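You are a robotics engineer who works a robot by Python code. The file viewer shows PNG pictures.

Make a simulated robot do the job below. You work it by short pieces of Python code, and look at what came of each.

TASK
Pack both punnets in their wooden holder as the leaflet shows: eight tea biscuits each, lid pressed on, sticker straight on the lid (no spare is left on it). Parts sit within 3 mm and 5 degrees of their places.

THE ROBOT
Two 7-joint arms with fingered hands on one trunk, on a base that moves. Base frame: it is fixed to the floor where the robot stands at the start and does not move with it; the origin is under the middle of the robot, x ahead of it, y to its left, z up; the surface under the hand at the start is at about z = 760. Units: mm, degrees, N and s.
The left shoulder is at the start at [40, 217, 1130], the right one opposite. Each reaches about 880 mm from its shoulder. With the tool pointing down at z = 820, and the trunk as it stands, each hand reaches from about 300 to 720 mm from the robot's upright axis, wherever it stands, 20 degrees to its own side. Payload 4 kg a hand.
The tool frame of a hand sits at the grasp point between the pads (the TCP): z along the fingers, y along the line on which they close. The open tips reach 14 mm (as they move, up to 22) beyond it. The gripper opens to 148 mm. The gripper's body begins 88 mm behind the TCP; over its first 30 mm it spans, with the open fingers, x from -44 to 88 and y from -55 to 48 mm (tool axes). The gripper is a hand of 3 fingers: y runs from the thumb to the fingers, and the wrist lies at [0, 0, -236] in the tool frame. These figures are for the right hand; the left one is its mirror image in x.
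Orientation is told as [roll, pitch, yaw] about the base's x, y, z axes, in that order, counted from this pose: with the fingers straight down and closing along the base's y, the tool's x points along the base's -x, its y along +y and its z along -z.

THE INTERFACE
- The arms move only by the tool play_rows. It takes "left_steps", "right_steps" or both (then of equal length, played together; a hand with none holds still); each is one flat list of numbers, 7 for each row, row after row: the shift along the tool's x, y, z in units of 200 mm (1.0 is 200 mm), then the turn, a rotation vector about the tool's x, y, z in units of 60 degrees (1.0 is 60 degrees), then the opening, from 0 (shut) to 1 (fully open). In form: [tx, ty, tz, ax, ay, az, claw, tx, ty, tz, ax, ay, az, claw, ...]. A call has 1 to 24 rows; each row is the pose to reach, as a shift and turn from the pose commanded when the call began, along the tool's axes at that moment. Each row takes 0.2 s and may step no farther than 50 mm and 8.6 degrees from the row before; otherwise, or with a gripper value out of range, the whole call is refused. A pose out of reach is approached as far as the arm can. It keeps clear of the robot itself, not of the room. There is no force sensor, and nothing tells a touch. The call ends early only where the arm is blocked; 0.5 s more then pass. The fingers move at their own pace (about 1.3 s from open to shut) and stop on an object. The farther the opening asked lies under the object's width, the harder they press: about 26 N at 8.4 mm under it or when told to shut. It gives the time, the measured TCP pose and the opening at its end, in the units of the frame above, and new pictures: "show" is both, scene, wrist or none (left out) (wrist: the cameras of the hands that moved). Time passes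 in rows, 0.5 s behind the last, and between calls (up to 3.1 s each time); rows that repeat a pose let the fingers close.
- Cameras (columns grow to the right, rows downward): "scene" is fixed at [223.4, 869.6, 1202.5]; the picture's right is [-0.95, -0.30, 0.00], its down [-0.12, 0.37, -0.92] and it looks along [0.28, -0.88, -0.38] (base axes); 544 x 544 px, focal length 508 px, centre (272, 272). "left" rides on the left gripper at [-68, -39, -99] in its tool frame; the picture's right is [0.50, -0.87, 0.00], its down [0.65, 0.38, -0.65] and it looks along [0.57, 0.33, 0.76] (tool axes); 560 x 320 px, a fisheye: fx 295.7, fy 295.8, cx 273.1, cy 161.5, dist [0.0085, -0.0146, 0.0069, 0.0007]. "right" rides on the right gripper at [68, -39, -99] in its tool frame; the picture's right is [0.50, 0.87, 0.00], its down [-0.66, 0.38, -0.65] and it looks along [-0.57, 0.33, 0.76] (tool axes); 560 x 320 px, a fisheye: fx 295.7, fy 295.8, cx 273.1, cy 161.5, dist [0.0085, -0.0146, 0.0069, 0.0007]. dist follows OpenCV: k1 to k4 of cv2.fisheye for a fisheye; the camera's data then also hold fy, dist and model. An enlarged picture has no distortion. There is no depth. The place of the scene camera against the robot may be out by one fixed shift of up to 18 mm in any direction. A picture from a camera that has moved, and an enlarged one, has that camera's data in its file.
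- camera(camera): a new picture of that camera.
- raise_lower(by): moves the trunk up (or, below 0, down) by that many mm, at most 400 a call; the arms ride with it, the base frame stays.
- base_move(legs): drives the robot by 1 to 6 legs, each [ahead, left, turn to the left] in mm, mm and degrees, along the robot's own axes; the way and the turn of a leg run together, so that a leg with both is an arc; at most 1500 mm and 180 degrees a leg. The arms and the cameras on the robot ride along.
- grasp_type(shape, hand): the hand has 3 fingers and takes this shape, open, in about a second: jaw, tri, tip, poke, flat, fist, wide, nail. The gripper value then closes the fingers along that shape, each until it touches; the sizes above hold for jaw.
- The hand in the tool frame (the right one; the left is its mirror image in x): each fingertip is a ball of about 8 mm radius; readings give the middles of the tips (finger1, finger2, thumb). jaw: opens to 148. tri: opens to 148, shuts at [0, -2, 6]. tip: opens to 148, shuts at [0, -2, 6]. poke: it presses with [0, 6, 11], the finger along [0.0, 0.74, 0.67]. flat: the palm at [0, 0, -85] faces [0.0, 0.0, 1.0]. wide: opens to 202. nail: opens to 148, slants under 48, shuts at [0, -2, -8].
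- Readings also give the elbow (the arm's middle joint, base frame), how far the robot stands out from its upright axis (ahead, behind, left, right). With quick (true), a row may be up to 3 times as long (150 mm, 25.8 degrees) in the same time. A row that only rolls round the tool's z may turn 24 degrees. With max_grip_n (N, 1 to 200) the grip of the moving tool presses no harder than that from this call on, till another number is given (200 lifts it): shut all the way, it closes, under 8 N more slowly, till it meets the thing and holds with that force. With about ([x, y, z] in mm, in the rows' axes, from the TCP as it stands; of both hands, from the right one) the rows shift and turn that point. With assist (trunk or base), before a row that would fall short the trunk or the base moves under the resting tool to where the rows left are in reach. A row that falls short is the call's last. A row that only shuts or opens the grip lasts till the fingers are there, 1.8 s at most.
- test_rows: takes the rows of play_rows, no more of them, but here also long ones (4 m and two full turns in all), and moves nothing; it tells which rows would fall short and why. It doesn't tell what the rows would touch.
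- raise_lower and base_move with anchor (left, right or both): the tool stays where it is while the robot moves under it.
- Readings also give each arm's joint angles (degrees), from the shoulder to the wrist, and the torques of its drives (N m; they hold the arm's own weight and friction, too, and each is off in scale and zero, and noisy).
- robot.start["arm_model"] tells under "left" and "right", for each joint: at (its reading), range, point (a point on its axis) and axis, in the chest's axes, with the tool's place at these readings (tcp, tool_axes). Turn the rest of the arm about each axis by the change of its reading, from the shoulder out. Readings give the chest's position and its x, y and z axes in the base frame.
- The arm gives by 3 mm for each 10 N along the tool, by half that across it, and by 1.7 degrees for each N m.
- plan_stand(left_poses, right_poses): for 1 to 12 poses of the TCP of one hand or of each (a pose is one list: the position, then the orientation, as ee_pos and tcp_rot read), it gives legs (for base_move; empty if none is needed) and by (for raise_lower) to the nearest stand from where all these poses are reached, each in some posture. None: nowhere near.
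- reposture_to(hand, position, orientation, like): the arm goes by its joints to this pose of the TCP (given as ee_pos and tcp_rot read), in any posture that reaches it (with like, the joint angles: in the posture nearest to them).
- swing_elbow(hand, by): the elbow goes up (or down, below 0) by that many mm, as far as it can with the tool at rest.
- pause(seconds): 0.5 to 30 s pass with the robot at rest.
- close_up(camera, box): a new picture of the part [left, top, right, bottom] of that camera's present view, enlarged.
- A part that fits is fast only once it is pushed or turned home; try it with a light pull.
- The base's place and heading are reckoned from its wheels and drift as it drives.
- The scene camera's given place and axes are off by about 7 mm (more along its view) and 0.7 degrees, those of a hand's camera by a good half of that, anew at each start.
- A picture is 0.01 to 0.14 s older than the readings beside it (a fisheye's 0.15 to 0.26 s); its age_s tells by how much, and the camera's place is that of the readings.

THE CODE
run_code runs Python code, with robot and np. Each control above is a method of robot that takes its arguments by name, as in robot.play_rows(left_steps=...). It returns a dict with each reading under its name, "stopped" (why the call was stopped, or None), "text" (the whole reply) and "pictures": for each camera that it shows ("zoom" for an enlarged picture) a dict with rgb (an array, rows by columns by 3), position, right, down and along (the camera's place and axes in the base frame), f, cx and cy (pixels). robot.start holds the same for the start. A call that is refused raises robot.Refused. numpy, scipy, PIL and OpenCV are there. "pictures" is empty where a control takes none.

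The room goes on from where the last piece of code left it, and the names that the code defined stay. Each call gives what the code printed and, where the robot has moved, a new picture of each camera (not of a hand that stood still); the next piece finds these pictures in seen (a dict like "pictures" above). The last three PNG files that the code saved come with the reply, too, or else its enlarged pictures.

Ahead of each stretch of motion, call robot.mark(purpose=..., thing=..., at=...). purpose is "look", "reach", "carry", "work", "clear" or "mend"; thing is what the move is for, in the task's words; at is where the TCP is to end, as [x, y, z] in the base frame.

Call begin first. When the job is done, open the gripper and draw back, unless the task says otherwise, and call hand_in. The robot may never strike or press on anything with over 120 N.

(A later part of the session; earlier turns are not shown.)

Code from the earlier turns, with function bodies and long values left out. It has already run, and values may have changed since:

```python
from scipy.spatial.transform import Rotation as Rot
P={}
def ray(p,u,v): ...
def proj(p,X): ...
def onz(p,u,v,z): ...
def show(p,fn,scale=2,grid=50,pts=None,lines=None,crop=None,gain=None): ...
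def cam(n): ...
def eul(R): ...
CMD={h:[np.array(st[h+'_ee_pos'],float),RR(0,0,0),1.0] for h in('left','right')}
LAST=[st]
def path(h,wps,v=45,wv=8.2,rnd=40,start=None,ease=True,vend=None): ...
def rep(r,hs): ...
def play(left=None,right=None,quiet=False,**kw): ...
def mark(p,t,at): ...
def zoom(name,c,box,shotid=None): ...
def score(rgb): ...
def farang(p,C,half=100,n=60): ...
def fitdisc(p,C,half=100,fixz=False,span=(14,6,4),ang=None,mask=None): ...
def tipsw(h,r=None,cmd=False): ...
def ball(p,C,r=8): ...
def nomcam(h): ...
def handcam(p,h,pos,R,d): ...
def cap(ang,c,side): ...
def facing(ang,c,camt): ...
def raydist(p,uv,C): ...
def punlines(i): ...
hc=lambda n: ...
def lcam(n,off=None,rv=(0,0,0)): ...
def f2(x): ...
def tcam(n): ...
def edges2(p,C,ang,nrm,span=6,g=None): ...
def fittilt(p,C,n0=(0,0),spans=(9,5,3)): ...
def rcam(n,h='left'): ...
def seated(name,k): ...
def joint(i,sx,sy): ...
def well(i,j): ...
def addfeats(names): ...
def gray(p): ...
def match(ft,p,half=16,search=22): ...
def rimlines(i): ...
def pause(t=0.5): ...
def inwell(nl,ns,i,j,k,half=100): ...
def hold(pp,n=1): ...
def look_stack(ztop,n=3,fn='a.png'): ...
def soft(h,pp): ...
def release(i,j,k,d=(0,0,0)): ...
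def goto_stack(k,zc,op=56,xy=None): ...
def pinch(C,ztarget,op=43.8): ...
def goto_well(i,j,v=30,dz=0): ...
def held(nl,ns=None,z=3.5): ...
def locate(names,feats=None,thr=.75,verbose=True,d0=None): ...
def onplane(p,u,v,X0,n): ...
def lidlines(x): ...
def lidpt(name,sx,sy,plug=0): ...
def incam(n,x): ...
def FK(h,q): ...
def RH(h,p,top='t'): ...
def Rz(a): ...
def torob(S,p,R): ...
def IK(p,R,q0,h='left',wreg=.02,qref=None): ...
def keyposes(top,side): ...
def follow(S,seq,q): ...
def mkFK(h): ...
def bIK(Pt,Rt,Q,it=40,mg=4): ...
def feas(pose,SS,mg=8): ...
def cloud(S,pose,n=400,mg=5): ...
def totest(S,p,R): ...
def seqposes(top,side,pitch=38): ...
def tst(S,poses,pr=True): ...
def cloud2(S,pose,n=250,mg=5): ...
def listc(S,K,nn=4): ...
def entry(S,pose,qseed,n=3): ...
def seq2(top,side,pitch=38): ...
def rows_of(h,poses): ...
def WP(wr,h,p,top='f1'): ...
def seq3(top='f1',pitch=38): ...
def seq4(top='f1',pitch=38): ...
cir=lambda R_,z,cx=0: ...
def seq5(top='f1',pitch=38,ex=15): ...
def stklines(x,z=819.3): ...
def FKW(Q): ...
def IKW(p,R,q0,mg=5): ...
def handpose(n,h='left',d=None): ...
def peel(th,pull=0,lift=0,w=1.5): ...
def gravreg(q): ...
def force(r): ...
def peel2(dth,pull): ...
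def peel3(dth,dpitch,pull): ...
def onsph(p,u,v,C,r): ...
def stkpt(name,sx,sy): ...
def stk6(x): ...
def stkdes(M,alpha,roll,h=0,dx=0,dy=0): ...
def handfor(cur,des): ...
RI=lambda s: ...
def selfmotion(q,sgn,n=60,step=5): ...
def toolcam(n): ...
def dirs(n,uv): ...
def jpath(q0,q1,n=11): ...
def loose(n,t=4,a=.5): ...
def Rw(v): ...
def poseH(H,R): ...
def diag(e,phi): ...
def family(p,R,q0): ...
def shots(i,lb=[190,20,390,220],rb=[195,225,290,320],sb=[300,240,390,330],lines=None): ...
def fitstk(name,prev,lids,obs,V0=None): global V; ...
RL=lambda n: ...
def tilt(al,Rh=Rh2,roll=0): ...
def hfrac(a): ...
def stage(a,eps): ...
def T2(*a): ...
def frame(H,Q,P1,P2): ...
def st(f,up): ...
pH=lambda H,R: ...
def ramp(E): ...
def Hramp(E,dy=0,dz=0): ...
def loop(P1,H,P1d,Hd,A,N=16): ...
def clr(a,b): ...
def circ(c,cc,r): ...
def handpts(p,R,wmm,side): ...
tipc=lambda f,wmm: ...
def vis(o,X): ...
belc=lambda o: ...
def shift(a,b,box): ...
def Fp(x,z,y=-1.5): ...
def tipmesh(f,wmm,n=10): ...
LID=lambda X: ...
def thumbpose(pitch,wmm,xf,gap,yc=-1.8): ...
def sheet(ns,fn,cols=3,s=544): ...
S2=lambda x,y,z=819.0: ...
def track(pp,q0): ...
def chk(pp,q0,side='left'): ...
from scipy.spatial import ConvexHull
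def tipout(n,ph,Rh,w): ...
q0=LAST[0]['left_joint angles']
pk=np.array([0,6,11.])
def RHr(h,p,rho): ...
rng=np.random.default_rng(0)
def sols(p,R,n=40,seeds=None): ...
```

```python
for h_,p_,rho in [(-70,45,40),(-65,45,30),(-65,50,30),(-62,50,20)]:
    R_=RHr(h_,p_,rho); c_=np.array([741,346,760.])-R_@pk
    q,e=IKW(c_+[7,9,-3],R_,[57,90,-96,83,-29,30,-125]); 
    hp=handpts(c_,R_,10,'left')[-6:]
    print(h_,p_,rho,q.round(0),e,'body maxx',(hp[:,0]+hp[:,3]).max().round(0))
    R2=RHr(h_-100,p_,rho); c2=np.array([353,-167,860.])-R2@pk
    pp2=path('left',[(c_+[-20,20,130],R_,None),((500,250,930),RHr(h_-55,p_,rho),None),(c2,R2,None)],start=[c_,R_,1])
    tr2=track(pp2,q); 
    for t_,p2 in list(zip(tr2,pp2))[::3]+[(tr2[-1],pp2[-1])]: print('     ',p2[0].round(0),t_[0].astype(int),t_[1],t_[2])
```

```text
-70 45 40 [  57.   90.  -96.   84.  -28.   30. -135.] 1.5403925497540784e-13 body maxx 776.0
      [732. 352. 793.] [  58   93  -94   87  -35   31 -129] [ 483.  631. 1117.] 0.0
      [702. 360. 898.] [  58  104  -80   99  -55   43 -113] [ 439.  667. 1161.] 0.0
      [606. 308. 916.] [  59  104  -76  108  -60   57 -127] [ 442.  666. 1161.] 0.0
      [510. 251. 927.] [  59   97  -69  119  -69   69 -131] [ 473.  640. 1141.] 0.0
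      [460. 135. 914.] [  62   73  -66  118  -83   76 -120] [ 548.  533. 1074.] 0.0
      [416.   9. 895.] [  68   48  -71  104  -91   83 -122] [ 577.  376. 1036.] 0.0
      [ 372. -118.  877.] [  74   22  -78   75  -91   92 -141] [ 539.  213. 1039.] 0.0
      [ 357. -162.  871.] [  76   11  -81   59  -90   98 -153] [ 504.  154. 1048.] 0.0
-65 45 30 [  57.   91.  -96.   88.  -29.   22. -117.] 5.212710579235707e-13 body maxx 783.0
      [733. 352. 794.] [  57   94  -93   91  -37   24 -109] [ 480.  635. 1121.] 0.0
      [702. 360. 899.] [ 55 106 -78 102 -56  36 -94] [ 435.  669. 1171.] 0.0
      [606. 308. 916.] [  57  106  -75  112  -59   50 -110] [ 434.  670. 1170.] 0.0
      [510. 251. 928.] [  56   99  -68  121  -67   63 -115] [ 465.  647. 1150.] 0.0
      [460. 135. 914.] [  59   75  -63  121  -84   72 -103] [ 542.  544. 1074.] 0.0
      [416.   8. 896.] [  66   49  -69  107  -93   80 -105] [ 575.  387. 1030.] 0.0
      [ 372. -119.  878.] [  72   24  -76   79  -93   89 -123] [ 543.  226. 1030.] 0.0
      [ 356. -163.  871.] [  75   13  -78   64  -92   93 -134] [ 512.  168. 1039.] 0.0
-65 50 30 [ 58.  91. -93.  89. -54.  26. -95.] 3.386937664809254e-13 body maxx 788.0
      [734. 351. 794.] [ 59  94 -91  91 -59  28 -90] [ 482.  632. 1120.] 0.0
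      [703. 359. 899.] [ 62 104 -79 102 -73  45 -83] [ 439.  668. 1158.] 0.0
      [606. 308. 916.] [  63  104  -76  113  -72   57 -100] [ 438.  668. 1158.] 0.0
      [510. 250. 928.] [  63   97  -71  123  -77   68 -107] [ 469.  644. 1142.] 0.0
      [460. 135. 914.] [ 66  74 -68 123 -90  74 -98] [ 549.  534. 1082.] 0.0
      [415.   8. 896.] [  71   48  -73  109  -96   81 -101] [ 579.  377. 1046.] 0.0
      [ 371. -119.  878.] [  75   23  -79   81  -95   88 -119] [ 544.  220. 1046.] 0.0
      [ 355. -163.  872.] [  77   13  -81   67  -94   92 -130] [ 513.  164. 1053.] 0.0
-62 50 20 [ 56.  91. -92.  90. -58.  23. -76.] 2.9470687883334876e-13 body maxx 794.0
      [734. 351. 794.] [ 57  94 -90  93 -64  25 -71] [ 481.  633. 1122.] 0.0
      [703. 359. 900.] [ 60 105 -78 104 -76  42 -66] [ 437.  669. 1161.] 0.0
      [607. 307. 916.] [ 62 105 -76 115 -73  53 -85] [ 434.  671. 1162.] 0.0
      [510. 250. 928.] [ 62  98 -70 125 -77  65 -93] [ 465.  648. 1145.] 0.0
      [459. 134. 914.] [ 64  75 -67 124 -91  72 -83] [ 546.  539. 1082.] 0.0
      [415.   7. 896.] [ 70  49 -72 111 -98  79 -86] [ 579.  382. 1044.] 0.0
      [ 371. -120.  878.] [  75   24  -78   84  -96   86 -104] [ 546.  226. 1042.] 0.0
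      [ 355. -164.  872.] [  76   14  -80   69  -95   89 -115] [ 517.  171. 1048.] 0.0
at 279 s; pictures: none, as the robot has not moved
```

```python
HP=(-68,44,35); RK=RHr(*HP)
p0=CMD['left'][0].copy(); pe=np.array([668,392,850.])
N=21; pp=[]
for i in range(1,N+1):
    s=i/N; e=0.5-0.5*np.cos(np.pi*s); e=0.45*e+0.55*s
    b=min(1,s*2.2); b=b*b*(3-2*b)
    mid=np.array([648,385,905.])
    pos=(p0+(mid-p0)*b); u=np.clip((s-.55)/.45,0,1); u=u*u*(3-2*u); pos=pos+(pe-mid)*u
    hp_=np.clip((s-.35)/.65,0,1); hp_=hp_*hp_*(3-2*hp_)
    pt_=np.clip((s-.1)/.9,0,1)
    pp.append((pos,RHr(-92+(HP[0]+92)*hp_,6+(HP[1]-6)*pt_,90+(HP[2]+360-90)*e),0.0))
print([round(float(np.degrees(Rot.from_matrix(a[1].T@b[1]).magnitude()))) for a,b in zip([CMD['left']]+pp[:-1],pp)])
chk(pp,LAST[0]['left_joint angles'])
```

```text
[9, 10, 12, 13, 15, 16, 17, 17, 18, 18, 18, 17, 17, 16, 15, 14, 13, 12, 11, 10, 9]
[698 349 884] maxx 756 minz 841 wrist [706. 583. 909.] [  60   87 -109   63   -1   95   99] 0.0
[693 352 886] maxx 752 minz 848 wrist [702. 586. 911.] [  59   87 -109   64   -1   94   88] 0.0
[687 356 889] maxx 745 minz 854 wrist [695. 590. 921.] [  60   90 -108   67   -3   91   79] 0.0
[680 362 892] maxx 739 minz 856 wrist [688. 594. 932.] [  61   92 -107   71   -5   88   69] 0.0
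[672 368 895] maxx 733 minz 853 wrist [680. 598. 944.] [  62   95 -106   74   -7   85   57] 0.0
[664 373 898] maxx 724 minz 854 wrist [672. 602. 955.] [  63   97 -106   77   -9   82   45] 0.0
[657 378 901] maxx 715 minz 857 wrist [665. 605. 966.] [  65  100 -106   79  -12   79   31] 0.0
[652 382 904] maxx 709 minz 859 wrist [659. 607. 976.] [  68  102 -106   82  -15   77   18] 0.0
[648 385 905] maxx 702 minz 852 wrist [652. 607. 985.] [  70  104 -106   84  -18   73    5] 0.0
[648 385 905] maxx 698 minz 850 wrist [647. 604. 993.] [  73  105 -107   87  -20   69   -8] 0.0
[648 385 905] maxx 703 minz 855 wrist [ 640.  601. 1001.] [  77  107 -107   89  -24   65  -20] 0.0
[648 385 905] maxx 704 minz 867 wrist [ 632.  597. 1008.] [  80  109 -107   92  -27   61  -32] 0.0
[649 385 902] maxx 714 minz 871 wrist [ 624.  592. 1012.] [  83  110 -108   95  -31   56  -43] 0.0
[651 386 896] maxx 725 minz 866 wrist [ 617.  588. 1014.] [  85  111 -109   97  -35   52  -53] 0.0
[654 387 888] maxx 732 minz 861 wrist [ 612.  583. 1013.] [  87  112 -110   99  -39   48  -63] 0.0
[657 388 880] maxx 734 minz 856 wrist [ 607.  578. 1012.] [  89  112 -112  101  -44   45  -72] 0.0
[660 389 871] maxx 732 minz 852 wrist [ 604.  572. 1010.] [  90  113 -112  102  -48   42  -79] 0.0
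[663 390 863] maxx 728 minz 845 wrist [ 603.  566. 1008.] [  91  112 -113  103  -53   40  -86] 0.0
[666 391 856] maxx 723 minz 837 wrist [ 602.  560. 1008.] [  90  112 -113  103  -57   38  -92] 0.0
[667 392 852] maxx 717 minz 830 wrist [ 603.  555. 1010.] [  90  111 -112  104  -61   37  -97] 0.0
[668 392 850] maxx 712 minz 828 wrist [ 604.  549. 1014.] [  88  111 -111  104  -66   38 -101] 0.0
at 279 s; pictures: none, as the robot has not moved
```

```python
mark('mend','fallen sticker 2',pe)
play(left=pp,quick=True)
r=robot.grasp_type(shape='poke',hand='left'); LAST[0]=r; print(r['text'])
zoom('lP1','left',[130,0,450,320]); show(P['lP1'],'a.png',scale=2,grid=50)
zoom('sP1','scene',[0,260,160,420]); show(P['sP1'],'b.png',scale=2,grid=50)
```

```text
left t 283.7 pos [668.2, 391.1, 850.2] err [ 0.2 -0.9  0.2] rot [-40.4, -24.1, -3.9] w 0.0 tips [[-4.0, 2.9, 5.2], [5.6, 3.2, 4.6], [-0.4, -3.9, 3.8]] q [90.4, 110.9, -112.9, 104.3, -65.3, 37.8, -101.3] elb [383.5, 683.4, 1117.1]
t: 285.3
left_ee_pos: [668.1, 391.3, 850.2]
left_tcp_rot: [-40.4, -24.1, -3.6]
left_width: 0.0
left_shape: poke
left_fingertips: [[-15.1, 8.9, -30.7], [15.1, 9.0, -29.9], [-0.3, 3.9, 4.9]]
left_joint angles: [90.3, 110.9, -112.9, 104.3, -65.3, 37.8, -101.2]
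left_joint torques: [0.43, -0.2, 4.76, 0.49, 0.4, -0.15, -0.04]
left_elbow: [383.5, 683.4, 1117.1]
right_ee_pos: [271.2, -31.9, 845.5]
right_tcp_rot: [18.5, -28.7, -8.9]
right_width: 9.4
right_shape: jaw
right_fingertips: [[10.3, 5.5, 6.5], [-11.4, 5.9, 5.9], [0.5, -12.7, 6.2]]
right_joint angles: [74.9, 39.9, -94.2, 138.6, -146.0, 71.2, 134.2]
right_joint torques: [9.4, 0.37, 5.88, 1.23, -0.34, -0.32, 0.01]
right_elbow: [-32.9, -299.4, 1050.1]
trunk travel left (down, up): [-302.0, 204.0]
robot x, y, heading: [32.7, 231.3, -44.4]
stands out: [404.0, 276.0, 677.0, 491.0]
chest position: [36.6, 233.7, 1134.2]
chest axes: [[0.7156, -0.6985, -0.0025], [0.6985, 0.7156, -0.0015], [0.0029, -0.0007, 1.0]]
at 285 s; pictures: scene, left, a.png, b.png
```

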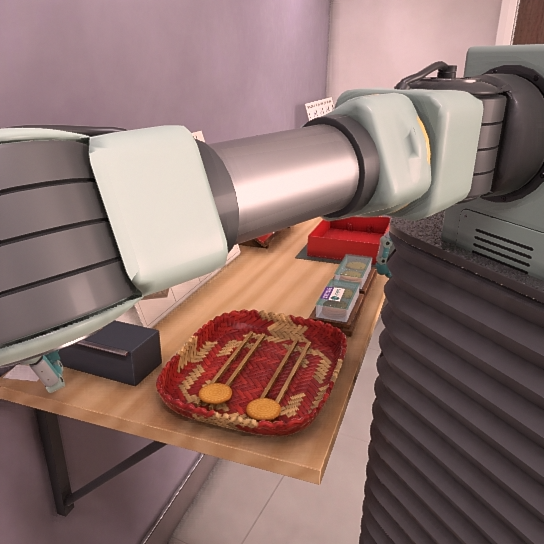

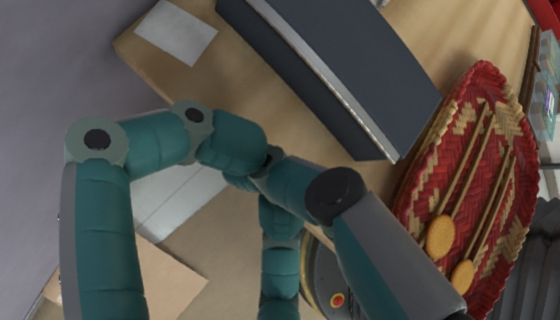

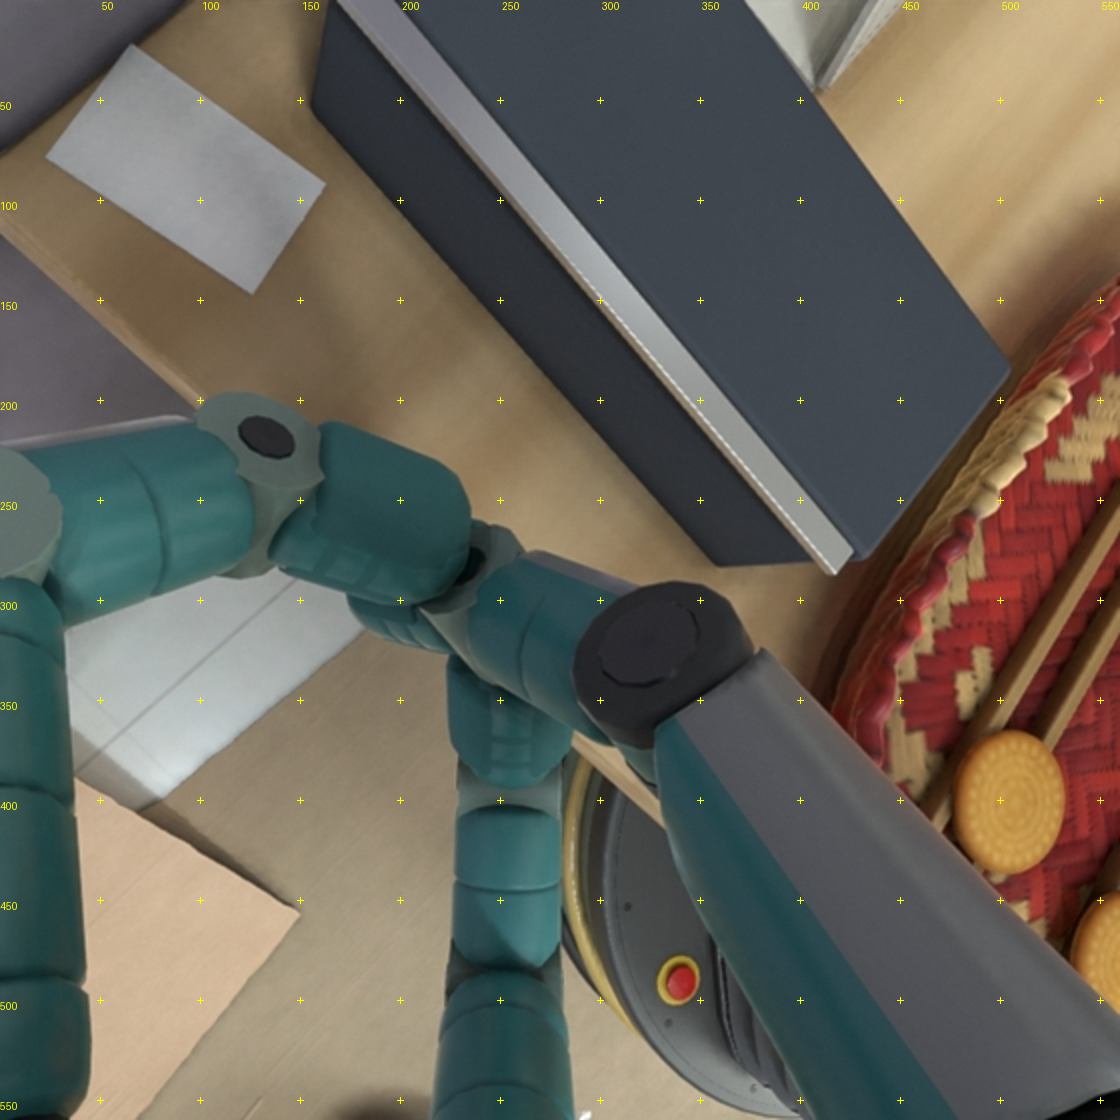

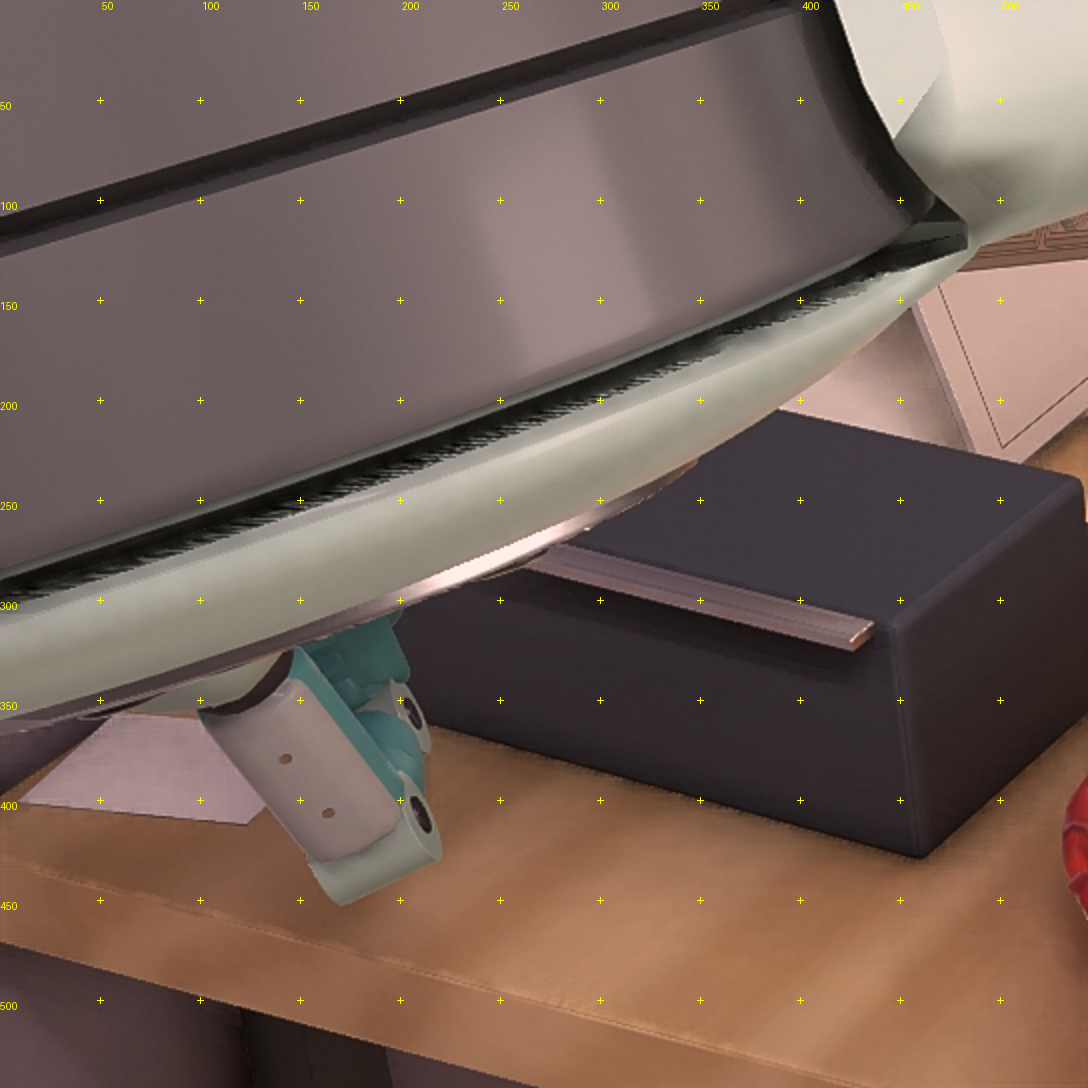

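```python
zoom('lP1b','left',[125,0,230,105]); show(P['lP1b'],'a.png',scale=2,grid=50)
for nm,ul,us in [('a',(325,184),(674,513)),('b',(253,293),(494,695)),('c',(46,157),(36,652)),('d',(132,44),(234,472))]:
    print(nm,T2(('lP1',*ul),('sS6',*us)),onz(cam('lP1'),ul[0]/2,ul[1]/2,760).round(1))
ph,Rh=handpose('lP1'); print(ph,ph-CMD['left'][0],eul(Rh),eul(RK))
```

```text
a (array([742.77, 325.22, 757.16]), [0.5, 0.5]) [742.3 326.9 760. ]
b (array([736.23, 360.72, 757.48]), [0.3, 0.3]) [735.9 361.7 760. ]
c (array([789.42, 370.6 , 757.62]), [0.6, 0.6]) [788.8 371.6 760. ]
d (array([796.1 , 334.69, 757.24]), [0.6, 0.6]) [795.1 336.3 760. ]
[667.54 391.03 849.79] [-0.46 -0.97 -0.21] [-40.19 -24.43  -3.46] [-40.31 -24.37  -3.94]
at 285 s; pictures: a.png
```

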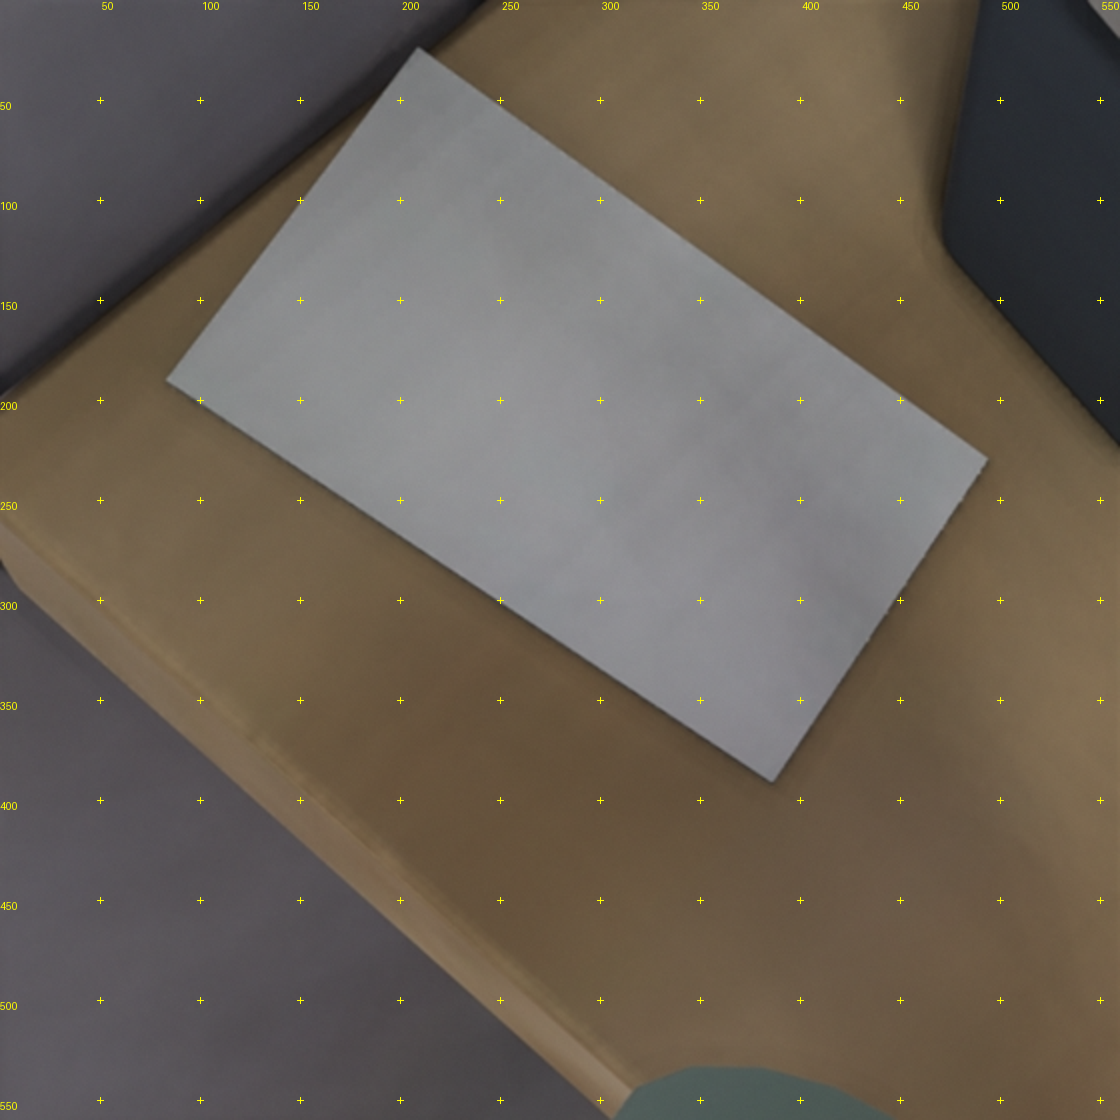

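```python
def pokemesh(n=14):
    link=np.array([0,.74,.67]); link/=np.linalg.norm(link); back=np.array([0,-link[2],link[1]]); tan=np.cross(link,back)
    c=np.array([-0.2,3.9,4.9])+2.2*back-.2*link; out=[]
    for a in np.linspace(0,2*np.pi,36,endpoint=False):
        e=back*np.cos(a)+tan*np.sin(a)
        for b in np.linspace(0,np.pi/2,n): out.append(c+e*(2.4+7.7*np.cos(b))+link*7.7*np.sin(b))
        for s in np.linspace(2,16,8): out.append(c+e*10.1-link*s)
    return np.array(out)
PM=pokemesh()
def pokepts(p,R,side='left'):
    out=[]; sg=-1 if side=='left' else 1
    ks=[([0,-1,0],[(-2,6,10),(15,-9,11),(42,-42,12),(38,-92,13)])]+[(d,[(18,-30,10),(38,-33,12),(64,-52,12),(38,-92,13)]) for d in ([.866,.5,0],[-.866,.5,0])]
    for d,k in ks:
        d=np.array(d,float)
        for a,b in zip(k[:-1],k[1:]):
            for s in np.linspace(0,1,4):
                x=np.array(a)*(1-s)+np.array(b)*s; out.append(np.r_[d*x[0]+[0,0,x[1]],x[2]])
    for z,rr in((-115,50),(-150,45),(-190,40),(-236,50)): out.append([0,0,z,rr])
    out.append([68*sg,-39,-105,22]); out.append([50*sg,-29,-125,22])
    o=np.array(out,float); o[:,:3]=o[:,:3]@R.T+p; return o
def lowpt(R): X=PM@R.T; k=np.argsort(X[:,2])[:3]; return X[k].mean(0)
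ct=np.array([744.4,343.9,757.3])
for HP_ in [(-68,44,35),(-68,48,30),(-68,50,35)]:
    R_=RHr(*HP_); t_=ct-lowpt(R_); hp=pokepts(t_,R_)
    print(HP_,t_.round(1),'maxx',(hp[:,0]+hp[:,3]).max().round(0)); print(hp[[4,8,16,20,28,32,-2]].round(0))
print(onz(cam('lP1'),(838/2),(574/2),816),onz(cam('lP1'),(335/2),(0/2),816))
```

```text
(-68, 44, 35) [743.8 347.  771.7] maxx 802.0
[[737. 342. 787.  11.]
 [719. 344. 826.  12.]
 [711. 385. 770.  12.]
 [690. 409. 766.  12.]
 [771. 381. 797.  12.]
 [790. 402. 812.  12.]
 [765. 384. 896.  22.]]
(-68, 48, 30) [744.2 347.2 771.9] maxx 802.0
[[739. 341. 787.  11.]
 [724. 340. 827.  12.]
 [709. 383. 774.  12.]
 [686. 406. 773.  12.]
 [771. 382. 796.  12.]
 [790. 403. 811.  12.]
 [773. 380. 895.  22.]]
(-68, 50, 35) [743.8 347.2 772. ] maxx 804.0
[[737. 341. 787.  11.]
 [721. 339. 826.  12.]
 [711. 385. 775.  12.]
 [690. 409. 775.  12.]
 [772. 379. 799.  12.]
 [792. 398. 815.  12.]
 [770. 372. 898.  22.]]
[592.2  332.68 816.  ] [750.49 324.58 816.  ]
at 285 s; pictures: none, as the robot has not moved
```

```python
def intool(n,u,v,nrm,off,pose=None):
    p_,R_=pose or handpose(n); o,d=ray(cam(n),u/2,v/2); o=R_.T@(o-p_); d=R_.T@d; nrm=np.array(nrm,float); return o+d*(off-o@nrm)/(d@nrm)
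print('thumb knuckle',intool('lP1',648,648,[1,0,0],-11.5),'thumb dist joint',intool('lP1',472,563,[1,0,0],-9.5))
P['lP1f']=seen['left']; P['lP1f']['shot']=P['lP1']['shot']
d1=np.array([-.866,.5,0]); n1=np.array([-.5,-.866,0])
for uv in [(97*2,139*2),(194*2,115*2)]:
    x=intool('lP1f',*uv,n1,11); print(x,x@d1,x[2])
```

```text
thumb knuckle [-11.5  -22.93 -43.87] thumb dist joint [ -9.5   -2.18 -17.39]
[-56.22  19.76 -43.23] 58.56028325229677 -43.22783491112361
[-37.49   8.95 -16.63] 36.94330679562251 -16.629779160908313
at 285 s; pictures: none, as the robot has not moved
```

```python
for off in (-9.5,-7,-5):
    print(off,'jaw thumb joint',intool('lS1',808,486,[1,0,0],off).round(1),' poke joint',intool('lP1',472,563,[1,0,0],off).round(1),' poke knuckle',intool('lP1',648,648,[1,0,0],off-2).round(1), 'shut', intool('lS5',748,458,[1,0,0],off).round(1))
    x=intool('lS1',82,416,n1,-off); print('   jaw f1 joint',(x@d1).round(1),x[2].round(1))
zoom('lP1c','left',[200,120,320,240]); 
X=PM@Rh.T+ph; uv=proj(cam('lP1c'),X); h=ConvexHull(uv).vertices
show(cam('lP1c'),'a.png',scale=2,grid=50,lines=[X[np.r_[h,h[0]]]],gain=2.0)
```

```text
-9.5 jaw thumb joint [ -9.5 -30.7 -14.3]  poke joint [ -9.5  -2.2 -17.4]  poke knuckle [-11.5 -22.9 -43.9] shut [ -9.5 -17.2 -15.7]
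   jaw f1 joint 35.3 -9.4
-7 jaw thumb joint [ -7.  -30.4 -10.8]  poke joint [ -7.   -0.7 -14. ]  poke knuckle [ -9.  -22.3 -41.5] shut [ -7.  -16.4 -12.2]
   jaw f1 joint 35.1 -5.5
-5 jaw thumb joint [ -5.  -30.2  -8. ]  poke joint [ -5.    0.5 -11.3]  poke knuckle [ -7.  -21.8 -39.7] shut [ -5.  -15.7  -9.4]
   jaw f1 joint 35.0 -2.4
at 285 s; pictures: a.png
```

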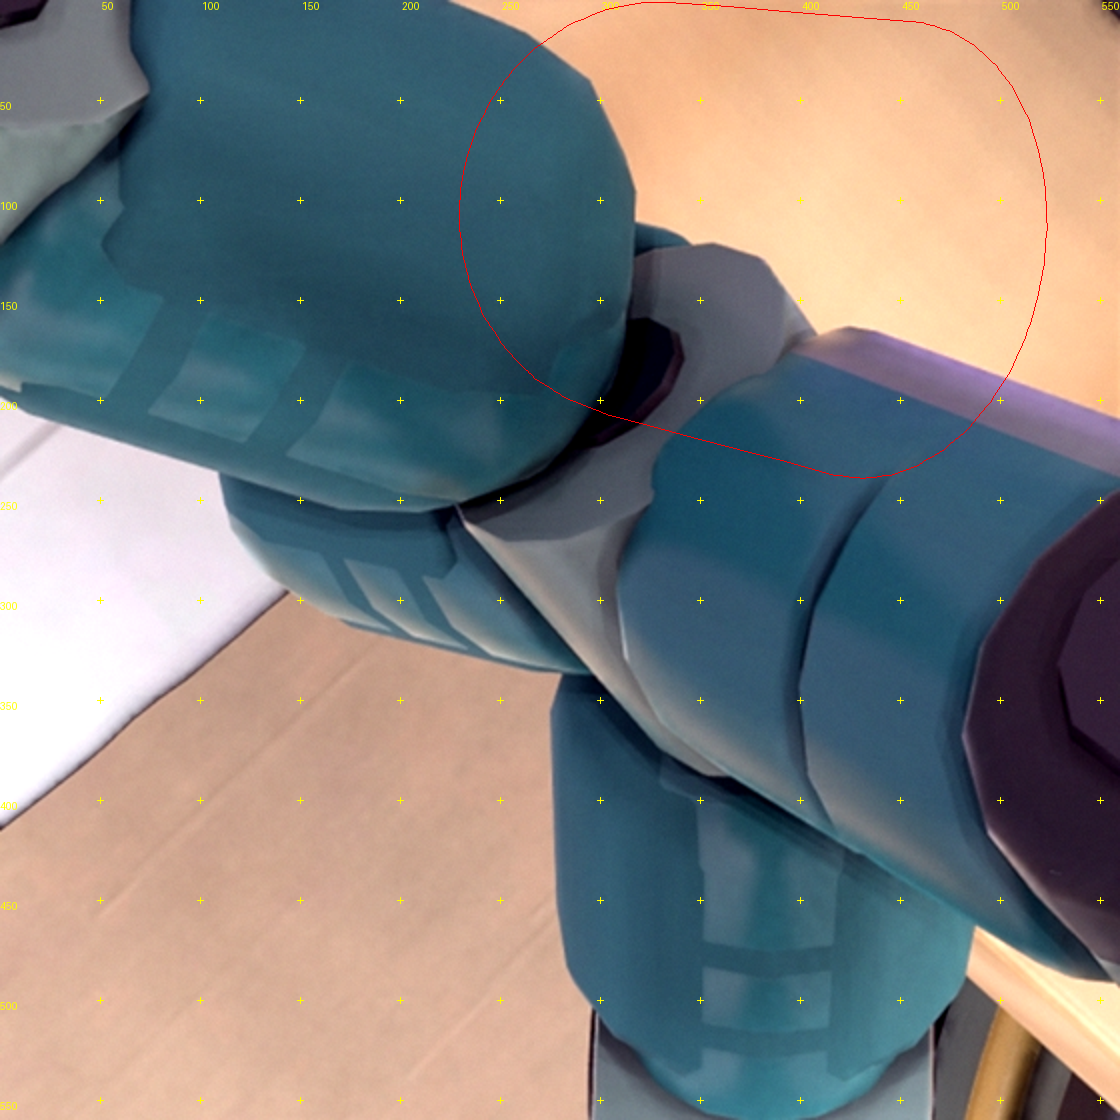

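```python
r=robot.camera(camera='left'); print(r['text']); print({k:v for k,v in r['pictures']['left'].items() if k!='rgb'})
print({k:v for k,v in P['lP1c'].items() if k!='rgb'})
print(handpose('lP1c'))
```

```text
taken
{'position': array([691.8, 422.6, 969.7]), 'right': array([-0.73, -0.61,  0.31]), 'down': array([-0.66,  0.75, -0.04]), 'along': array([-0.21, -0.23, -0.95]), 'f': 295.7, 'cx': 273.1, 'cy': 161.5, 'fy': 295.8, 'dist': array([ 0.01, -0.01,  0.01,  0.  ]), 'model': 'fisheye', 'age_s': 0.24}
{'position': array([691.8, 422.6, 969.7]), 'right': array([-0.73, -0.61,  0.31]), 'down': array([-0.66,  0.75, -0.04]), 'along': array([-0.21, -0.23, -0.95]), 'f': 1327.8, 'cx': 342.7, 'cy': 191.4, 'age_s': 0.24, 'shot': 'tl285.3'}
(array([667.54, 391.03, 849.79]), array([[-0.91,  0.31,  0.28],
       [ 0.05,  0.75, -0.66],
       [-0.41, -0.59, -0.7 ]]))
at 285 s; pictures: none, as the robot has not moved
```

```python
r=robot.pause(seconds=0.5); LAST[0]=r; rep(r,['left'])
zoom('lP2','left',[200,120,320,240]); show(cam('lP2'),'a.png',scale=2,grid=50,gain=2.0,pts=[ph+Rh@np.array(t) for t in r['left_fingertips']])
```

```text
left t 285.8 pos [668.1, 391.3, 850.2] err [ 0.1 -0.7  0.2] rot [-40.4, -24.1, -3.6] w 0.0 tips [[-15.4, 8.6, -32.4], [16.1, 9.3, -32.6], [0.7, 0.4, 5.2]] q [90.3, 110.9, -112.9, 104.3, -65.3, 37.8, -101.2] elb [383.5, 683.4, 1117.1]
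at 286 s; pictures: scene, a.png
```

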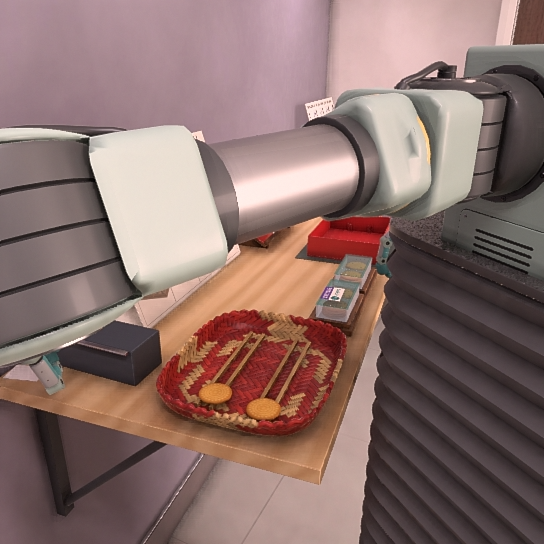

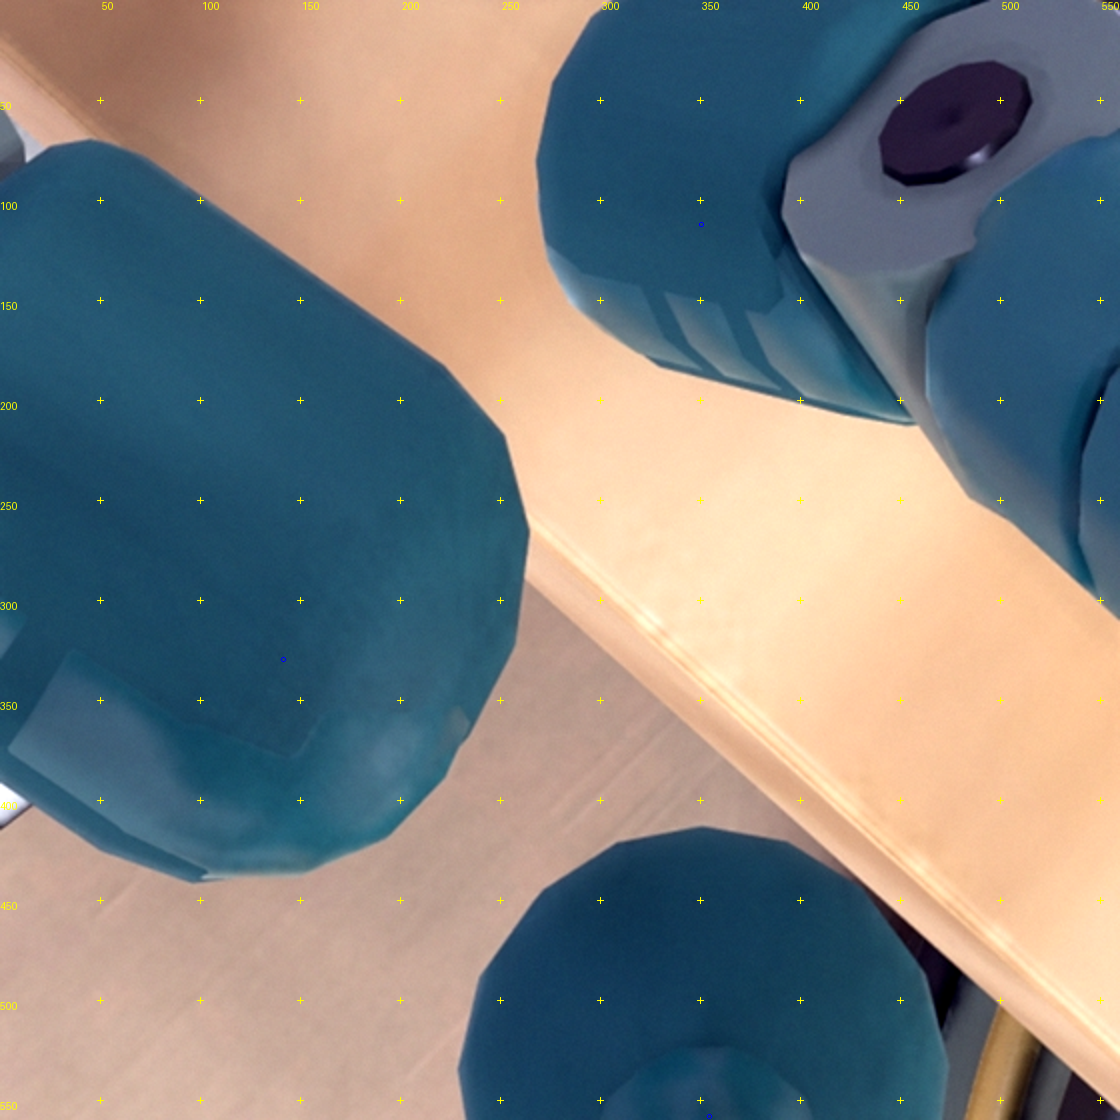

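```python
r=robot.camera(camera='left'); P['lP3']=r['pictures']['left']; P['lP3']['shot']='tl285.8'
show(P['lP3'],'a.png',scale=2,grid=50)
zoom('lP4','left',[200,70,350,220])
def pokemesh(n=14,c0=(0,0.2,5.5),link=(0,.74,.67)):
    link=np.array(link); link/=np.linalg.norm(link); back=np.array([0,-link[2],link[1]]); tan=np.cross(link,back)
    c=np.array(c0)+2.2*back-.2*link; out=[]
    for a in np.linspace(0,2*np.pi,36,endpoint=False):
        e=back*np.cos(a)+tan*np.sin(a)
        for b in np.linspace(0,np.pi/2,n): out.append(c+e*(2.4+7.7*np.cos(b))+link*7.7*np.sin(b))
        for s in np.linspace(2,12,8): out.append(c+e*10.1-link*s)
    return np.array(out)
PM=pokemesh()
def pokeout(n,p_,R_):
    X=PM@R_.T+p_; h=ConvexHull(proj(cam(n),X)).vertices; return [X[np.r_[h,h[0]]]]
show(cam('lP4'),'b.png',scale=2,grid=50,lines=pokeout('lP4',*handpose('lP4')))
```

```text
at 286 s; pictures: a.png, b.png
```

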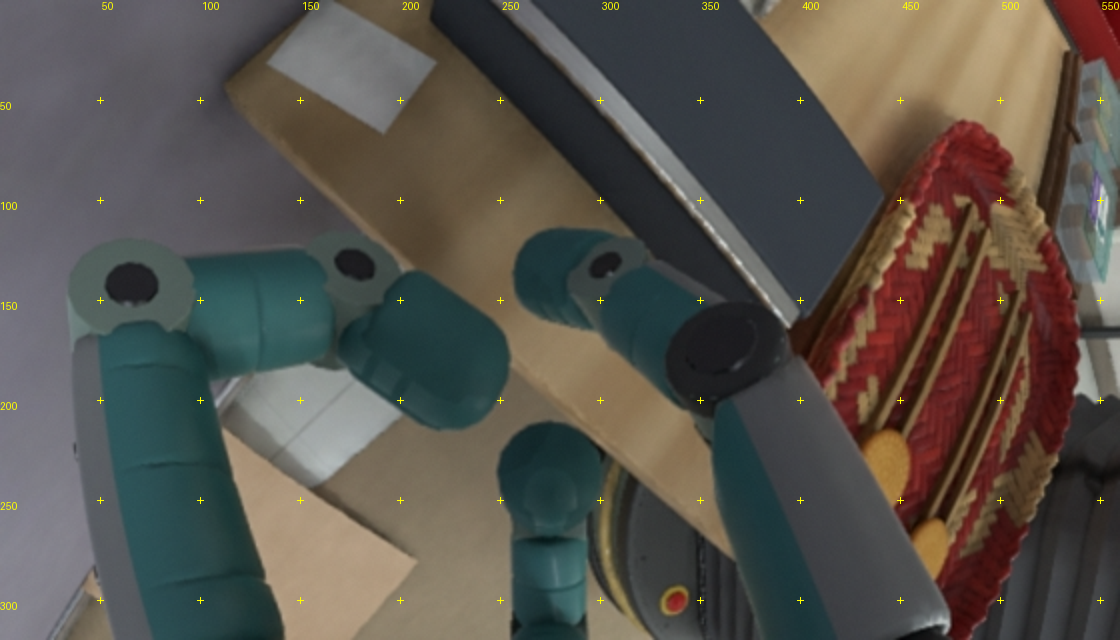

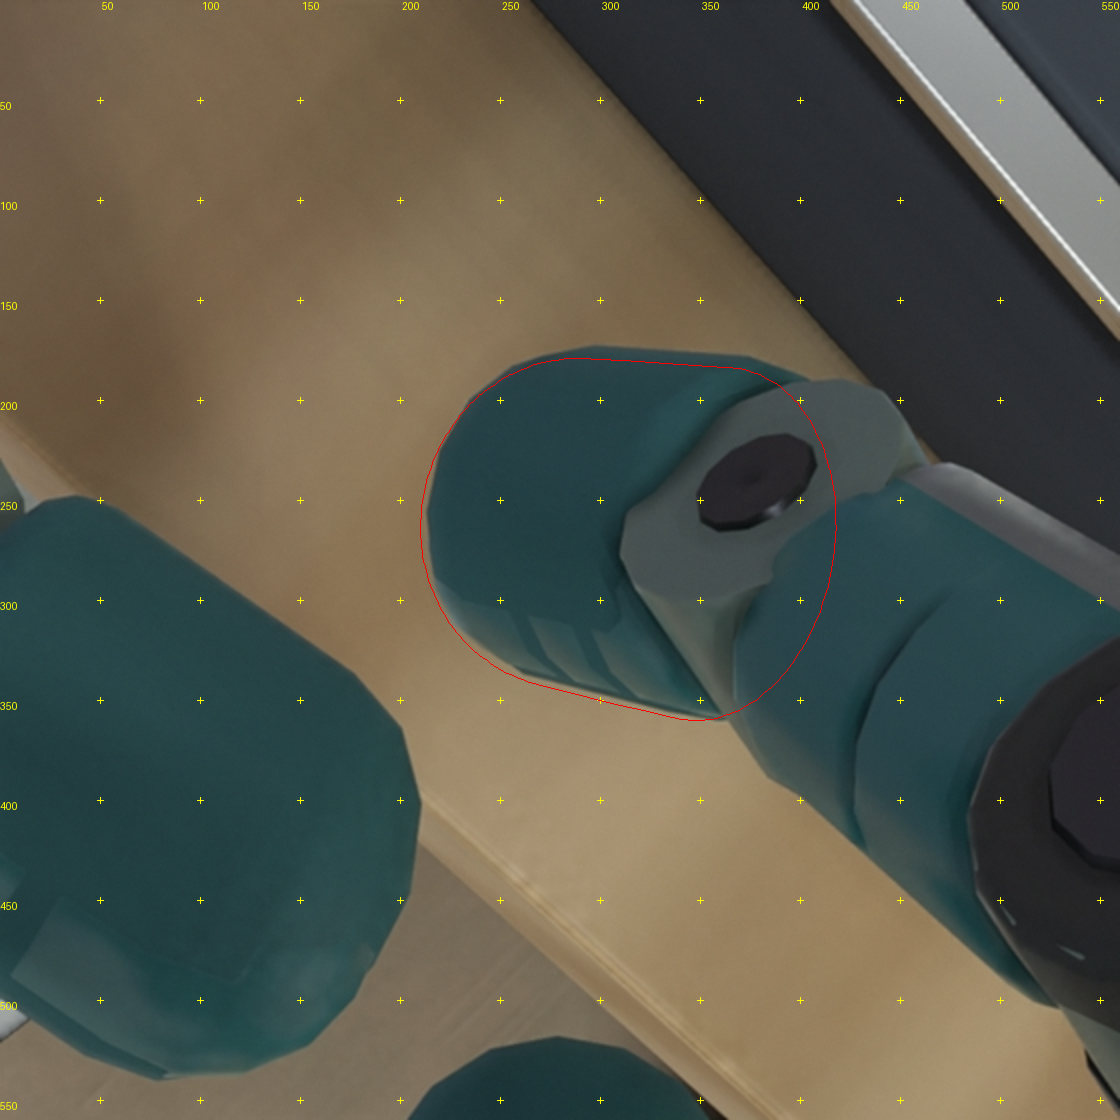

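```python
PM=pokemesh(c0=(-0.4,0,6))
print('thumb knuckle',intool('lP3',720,345,[1,0,0],-10).round(1),'joint',intool('lP4',756,480,[1,0,0],-7).round(1))
for uv,o in [((131,285),9),((355,264),7)]:
    x=intool('lP3',*uv,n1,o); print((x@d1).round(1),x[2].round(1))
def pokepts(p,R,side='left'):
    out=[]; sg=-1 if side=='left' else 1
    ks=[([0,-1,0],[(0,6,10.5),(14,-9,11),(32,-40,13),(38,-92,13)])]+[(d,[(18,-32,10.5),(38,-24,12),(67,-40,12),(38,-92,13)]) for d in ([.866,.5,0],[-.866,.5,0])]
    for d,k in ks:
        d=np.array(d,float)
        for a,b in zip(k[:-1],k[1:]):
            for s in np.linspace(0,1,4):
                x=np.array(a)*(1-s)+np.array(b)*s; out.append(np.r_[d*x[0]+[0,0,x[1]],x[2]])
    for z,rr in((-115,50),(-150,45),(-190,40),(-236,50)): out.append([0,0,z,rr])
    out.append([68*sg,-39,-105,22]); out.append([50*sg,-29,-125,22])
    o=np.array(out,float); o[:,:3]=o[:,:3]@R.T+p; return o
def boxd(X,lo,hi): return np.linalg.norm(np.maximum(0,np.maximum(np.array(lo)-X,X-np.array(hi))),axis=1)
Rd=Rz(-2.9); od=np.array([750.5,324.6,0])
def clear_pick(hp):
    X=hp[:,:3]; r=hp[:,3]; Y=(X-od)@Rd
    return dict(wall=(795-X[:,0]-r).min(),lip=(boxd(Y,[-160,-12,812],[0,1,818])-r).min(),disp=(boxd(Y,[-167,-90,750],[8,-9,818])-r).min(),table=(boxd(X[3:],[293,0,730],[795,390,757.5])-r[3:]).min())
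res=[]
for h_ in range(-80,-35,4):
  for p_ in range(36,64,3):
    for rho in range(0,70,8):
        R_=RHr(h_,p_,rho); t_=ct-lowpt(R_); c=clear_pick(pokepts(t_,R_)); res.append((min(c.values()),h_,p_,rho,{k:round(v) for k,v in c.items()}))
res.sort(key=lambda x:-x[0])
for x in res[:25]:
    R_=RHr(*x[1:4]); q,e=IKW(ct-lowpt(R_)+[7,9,-3],R_,LAST[0]['left_joint angles']); print(round(x[0],1),x[1:],q.round(0).astype(int),round(e,1))
```

```text
thumb knuckle [-10.  -31.4 -39.9] joint [ -7.  -15.7  -6.9]
66.0 -46.9
39.7 -23.0
8.5 (-44, 54, 0, {'wall': 9, 'lip': 9, 'disp': 11, 'table': 9}) [  67   92 -101  100 -120   26   18] 0.0
7.4 (-48, 51, 0, {'wall': 8, 'lip': 10, 'disp': 17, 'table': 7}) [  68   92 -104   98 -110   19    8] 0.0
7.4 (-44, 51, 0, {'wall': 13, 'lip': 10, 'disp': 11, 'table': 7}) [  65   92 -101  101 -126   21   26] 0.0
6.4 (-44, 54, 8, {'wall': 7, 'lip': 6, 'disp': 16, 'table': 7}) [  69   92 -103  100 -119   26    9] 0.0
5.9 (-40, 54, 8, {'wall': 12, 'lip': 6, 'disp': 14, 'table': 7}) [  68   92 -102  102 -129   28   21] 0.0
5.5 (-36, 54, 8, {'wall': 17, 'lip': 5, 'disp': 8, 'table': 7}) [  67   91 -101  104 -138   31   31] 0.0
5.3 (-52, 48, 0, {'wall': 6, 'lip': 13, 'disp': 20, 'table': 5}) [  73   93 -110   96  -88   13  -14] 0.0
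5.3 (-48, 48, 0, {'wall': 12, 'lip': 12, 'disp': 18, 'table': 5}) [  67   93 -104   99 -115   13   15] 0.0
5.3 (-44, 48, 0, {'wall': 18, 'lip': 12, 'disp': 12, 'table': 5}) [  60   93  -99  101 -137   15   39] 0.0
5.3 (-40, 48, 0, {'wall': 23, 'lip': 11, 'disp': 6, 'table': 5}) [  45   93  -84  103 -152   19   56] 0.0
5.1 (-40, 51, 0, {'wall': 19, 'lip': 9, 'disp': 5, 'table': 7}) [  61   92  -97  103 -138   24   40] 0.0
4.9 (-40, 54, 0, {'wall': 15, 'lip': 8, 'disp': 5, 'table': 9}) [  66   92 -100  102 -130   28   30] 0.0
4.7 (-44, 57, 0, {'wall': 5, 'lip': 7, 'disp': 10, 'table': 11}) [  69   91 -101   99 -117   31   12] 0.0
4.6 (-48, 51, 8, {'wall': 6, 'lip': 9, 'disp': 18, 'table': 5}) [  70   92 -106   98 -109   19   -1] 0.0
4.6 (-44, 51, 8, {'wall': 11, 'lip': 8, 'disp': 18, 'table': 5}) [  68   92 -103  100 -125   21   17] 0.0
4.6 (-40, 51, 8, {'wall': 16, 'lip': 8, 'disp': 14, 'table': 5}) [  65   92 -101  102 -137   24   31] 0.0
4.6 (-36, 51, 8, {'wall': 21, 'lip': 7, 'disp': 8, 'table': 5}) [  63   92  -99  104 -146   28   41] 0.0
4.2 (-40, 57, 8, {'wall': 7, 'lip': 4, 'disp': 13, 'table': 9}) [  69   91 -101  101 -124   33   14] 0.0
4.1 (-48, 54, 0, {'wall': 4, 'lip': 9, 'disp': 16, 'table': 9}) [  70   92 -103   98 -108   25    4] 0.0
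4.0 (-40, 57, 0, {'wall': 10, 'lip': 6, 'disp': 4, 'table': 11}) [  68   91  -99  101 -125   33   22] 0.0
3.9 (-44, 54, 16, {'wall': 6, 'lip': 4, 'disp': 14, 'table': 5}) [  71   92 -104  100 -119   26    0] 0.0
3.9 (-36, 57, 8, {'wall': 12, 'lip': 4, 'disp': 7, 'table': 9}) [  69   91 -100  103 -131   36   23] 0.0
3.6 (-40, 60, 0, {'wall': 5, 'lip': 4, 'disp': 4, 'table': 13}) [  69   90  -99  100 -121   38   17] 0.0
3.3 (-56, 45, 0, {'wall': 3, 'lip': 14, 'disp': 21, 'table': 3}) [  87   93 -126   93  -51   12  -55] 0.0
3.3 (-52, 45, 0, {'wall': 9, 'lip': 14, 'disp': 20, 'table': 3}) [  73   93 -112   96  -77    7  -23] 0.0
at 286 s; pictures: none, as the robot has not moved
```

```python
HP=(-47,51.5,0); RK=RHr(*HP); tK=ct-lowpt(RK); print(tK,clear_pick(pokepts(tK,RK)))
ph,Rh=handpose('lP4'); BL=ph-CMD['left'][0]; print(BL)
pp=soft('left',path('left',[(tK-BL+[-22,18,34],RK,None),(tK-BL+[-2,2,9],RK,None)],v=30,wv=7))
tr=track(pp,LAST[0]['left_joint angles'])
for a,t_ in zip(pp,tr): print(a[0].round(0),{k:round(v) for k,v in clear_pick(pokepts(a[0]+BL,a[1])).items()},t_[0].astype(int),t_[2])
```

```text
[738.69 349.44 770.23] {'wall': np.float64(8.343607531454495), 'lip': np.float64(9.696428530093552), 'disp': np.float64(15.117243056153555), 'table': np.float64(7.687501556727625)}
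[-0.47 -0.98 -0.2 ]
[671. 391. 847.] {'wall': 61, 'lip': 51, 'disp': 60, 'table': 75} [  88  110 -111  105  -67   36  -96] 0.0
[676. 388. 842.] {'wall': 60, 'lip': 47, 'disp': 56, 'table': 70} [  86  109 -111  105  -68   32  -87] 0.0
[682. 385. 837.] {'wall': 58, 'lip': 43, 'disp': 53, 'table': 64} [  83  108 -110  106  -71   28  -75] 0.0
[688. 382. 831.] {'wall': 57, 'lip': 39, 'disp': 49, 'table': 59} [  79  107 -107  106  -75   24  -62] 0.0
[696. 379. 824.] {'wall': 50, 'lip': 35, 'disp': 45, 'table': 52} [  74  105 -105  106  -81   21  -48] 0.0
[705. 374. 815.] {'wall': 40, 'lip': 30, 'disp': 40, 'table': 45} [  71  102 -103  106  -90   20  -31] 0.0
[713. 370. 807.] {'wall': 32, 'lip': 26, 'disp': 36, 'table': 41} [  70  100 -102  105  -99   20  -15] 0.0
[720. 366. 800.] {'wall': 27, 'lip': 22, 'disp': 32, 'table': 36} [  70   99 -102  104 -108   22   -1] 0.0
[725. 362. 794.] {'wall': 22, 'lip': 17, 'disp': 26, 'table': 31} [  71   97 -103  104 -113   24    8] 0.0
[732. 357. 786.] {'wall': 16, 'lip': 15, 'disp': 21, 'table': 24} [  70   95 -103  102 -113   23    9] 0.0
[736. 353. 781.] {'wall': 11, 'lip': 12, 'disp': 18, 'table': 18} [  70   94 -104  100 -112   22    9] 0.0
[737. 352. 779.] {'wall': 10, 'lip': 11, 'disp': 17, 'table': 17} [  70   94 -104  100 -112   22    9] 0.0
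[737. 352. 779.] {'wall': 10, 'lip': 11, 'disp': 17, 'table': 17} [  70   94 -104  100 -112   22    9] 0.0
at 286 s; pictures: none, as the robot has not moved
```

```python
mark('mend','fallen sticker 2',tK)
play(left=pp)
def lshot(n,box=[170,40,350,220]): zoom(n,'left',box); return handpose(n)
ph,Rh=lshot('lP5'); print(ph,ph-CMD['left'][0],eul(Rh),eul(RK))
SC=np.array([[742.8,325.2,757.3],[736.2,360.7,757.3],[789.4,370.6,757.3],[796.1,334.7,757.3]])
show(cam('lP5'),'a.png',scale=2,grid=50,lines=pokeout('lP5',ph,Rh)+[SC[[0,1,2,3,0]]],pts=[ct])
zoom('sP5','scene',[0,320,100,420]); show(cam('sP5'),'b.png',scale=2,grid=50,lines=pokeout('sP5',ph,Rh)+[SC[[0,1,2,3,0]]],pts=[ct])
```

```text
left t 288.9 pos [738.1, 352.1, 778.7] err [ 0.95 -0.32 -0.74] rot [-38.3, 0.1, 43.1] w 0.0 tips [[-17.0, 9.0, -32.8], [16.1, 9.3, -32.6], [0.7, 0.4, 5.2]] q [65.8, 93.2, -100.8, 99.6, -111.2, 19.9, 9.6] elb [473.4, 622.6, 1121.9]
[736.55 351.32 778.15] [-0.61 -1.1  -1.29] [-38.08  -0.3   43.11] [-38.5   0.   43. ]
at 289 s; pictures: scene, left, a.png, b.png
```

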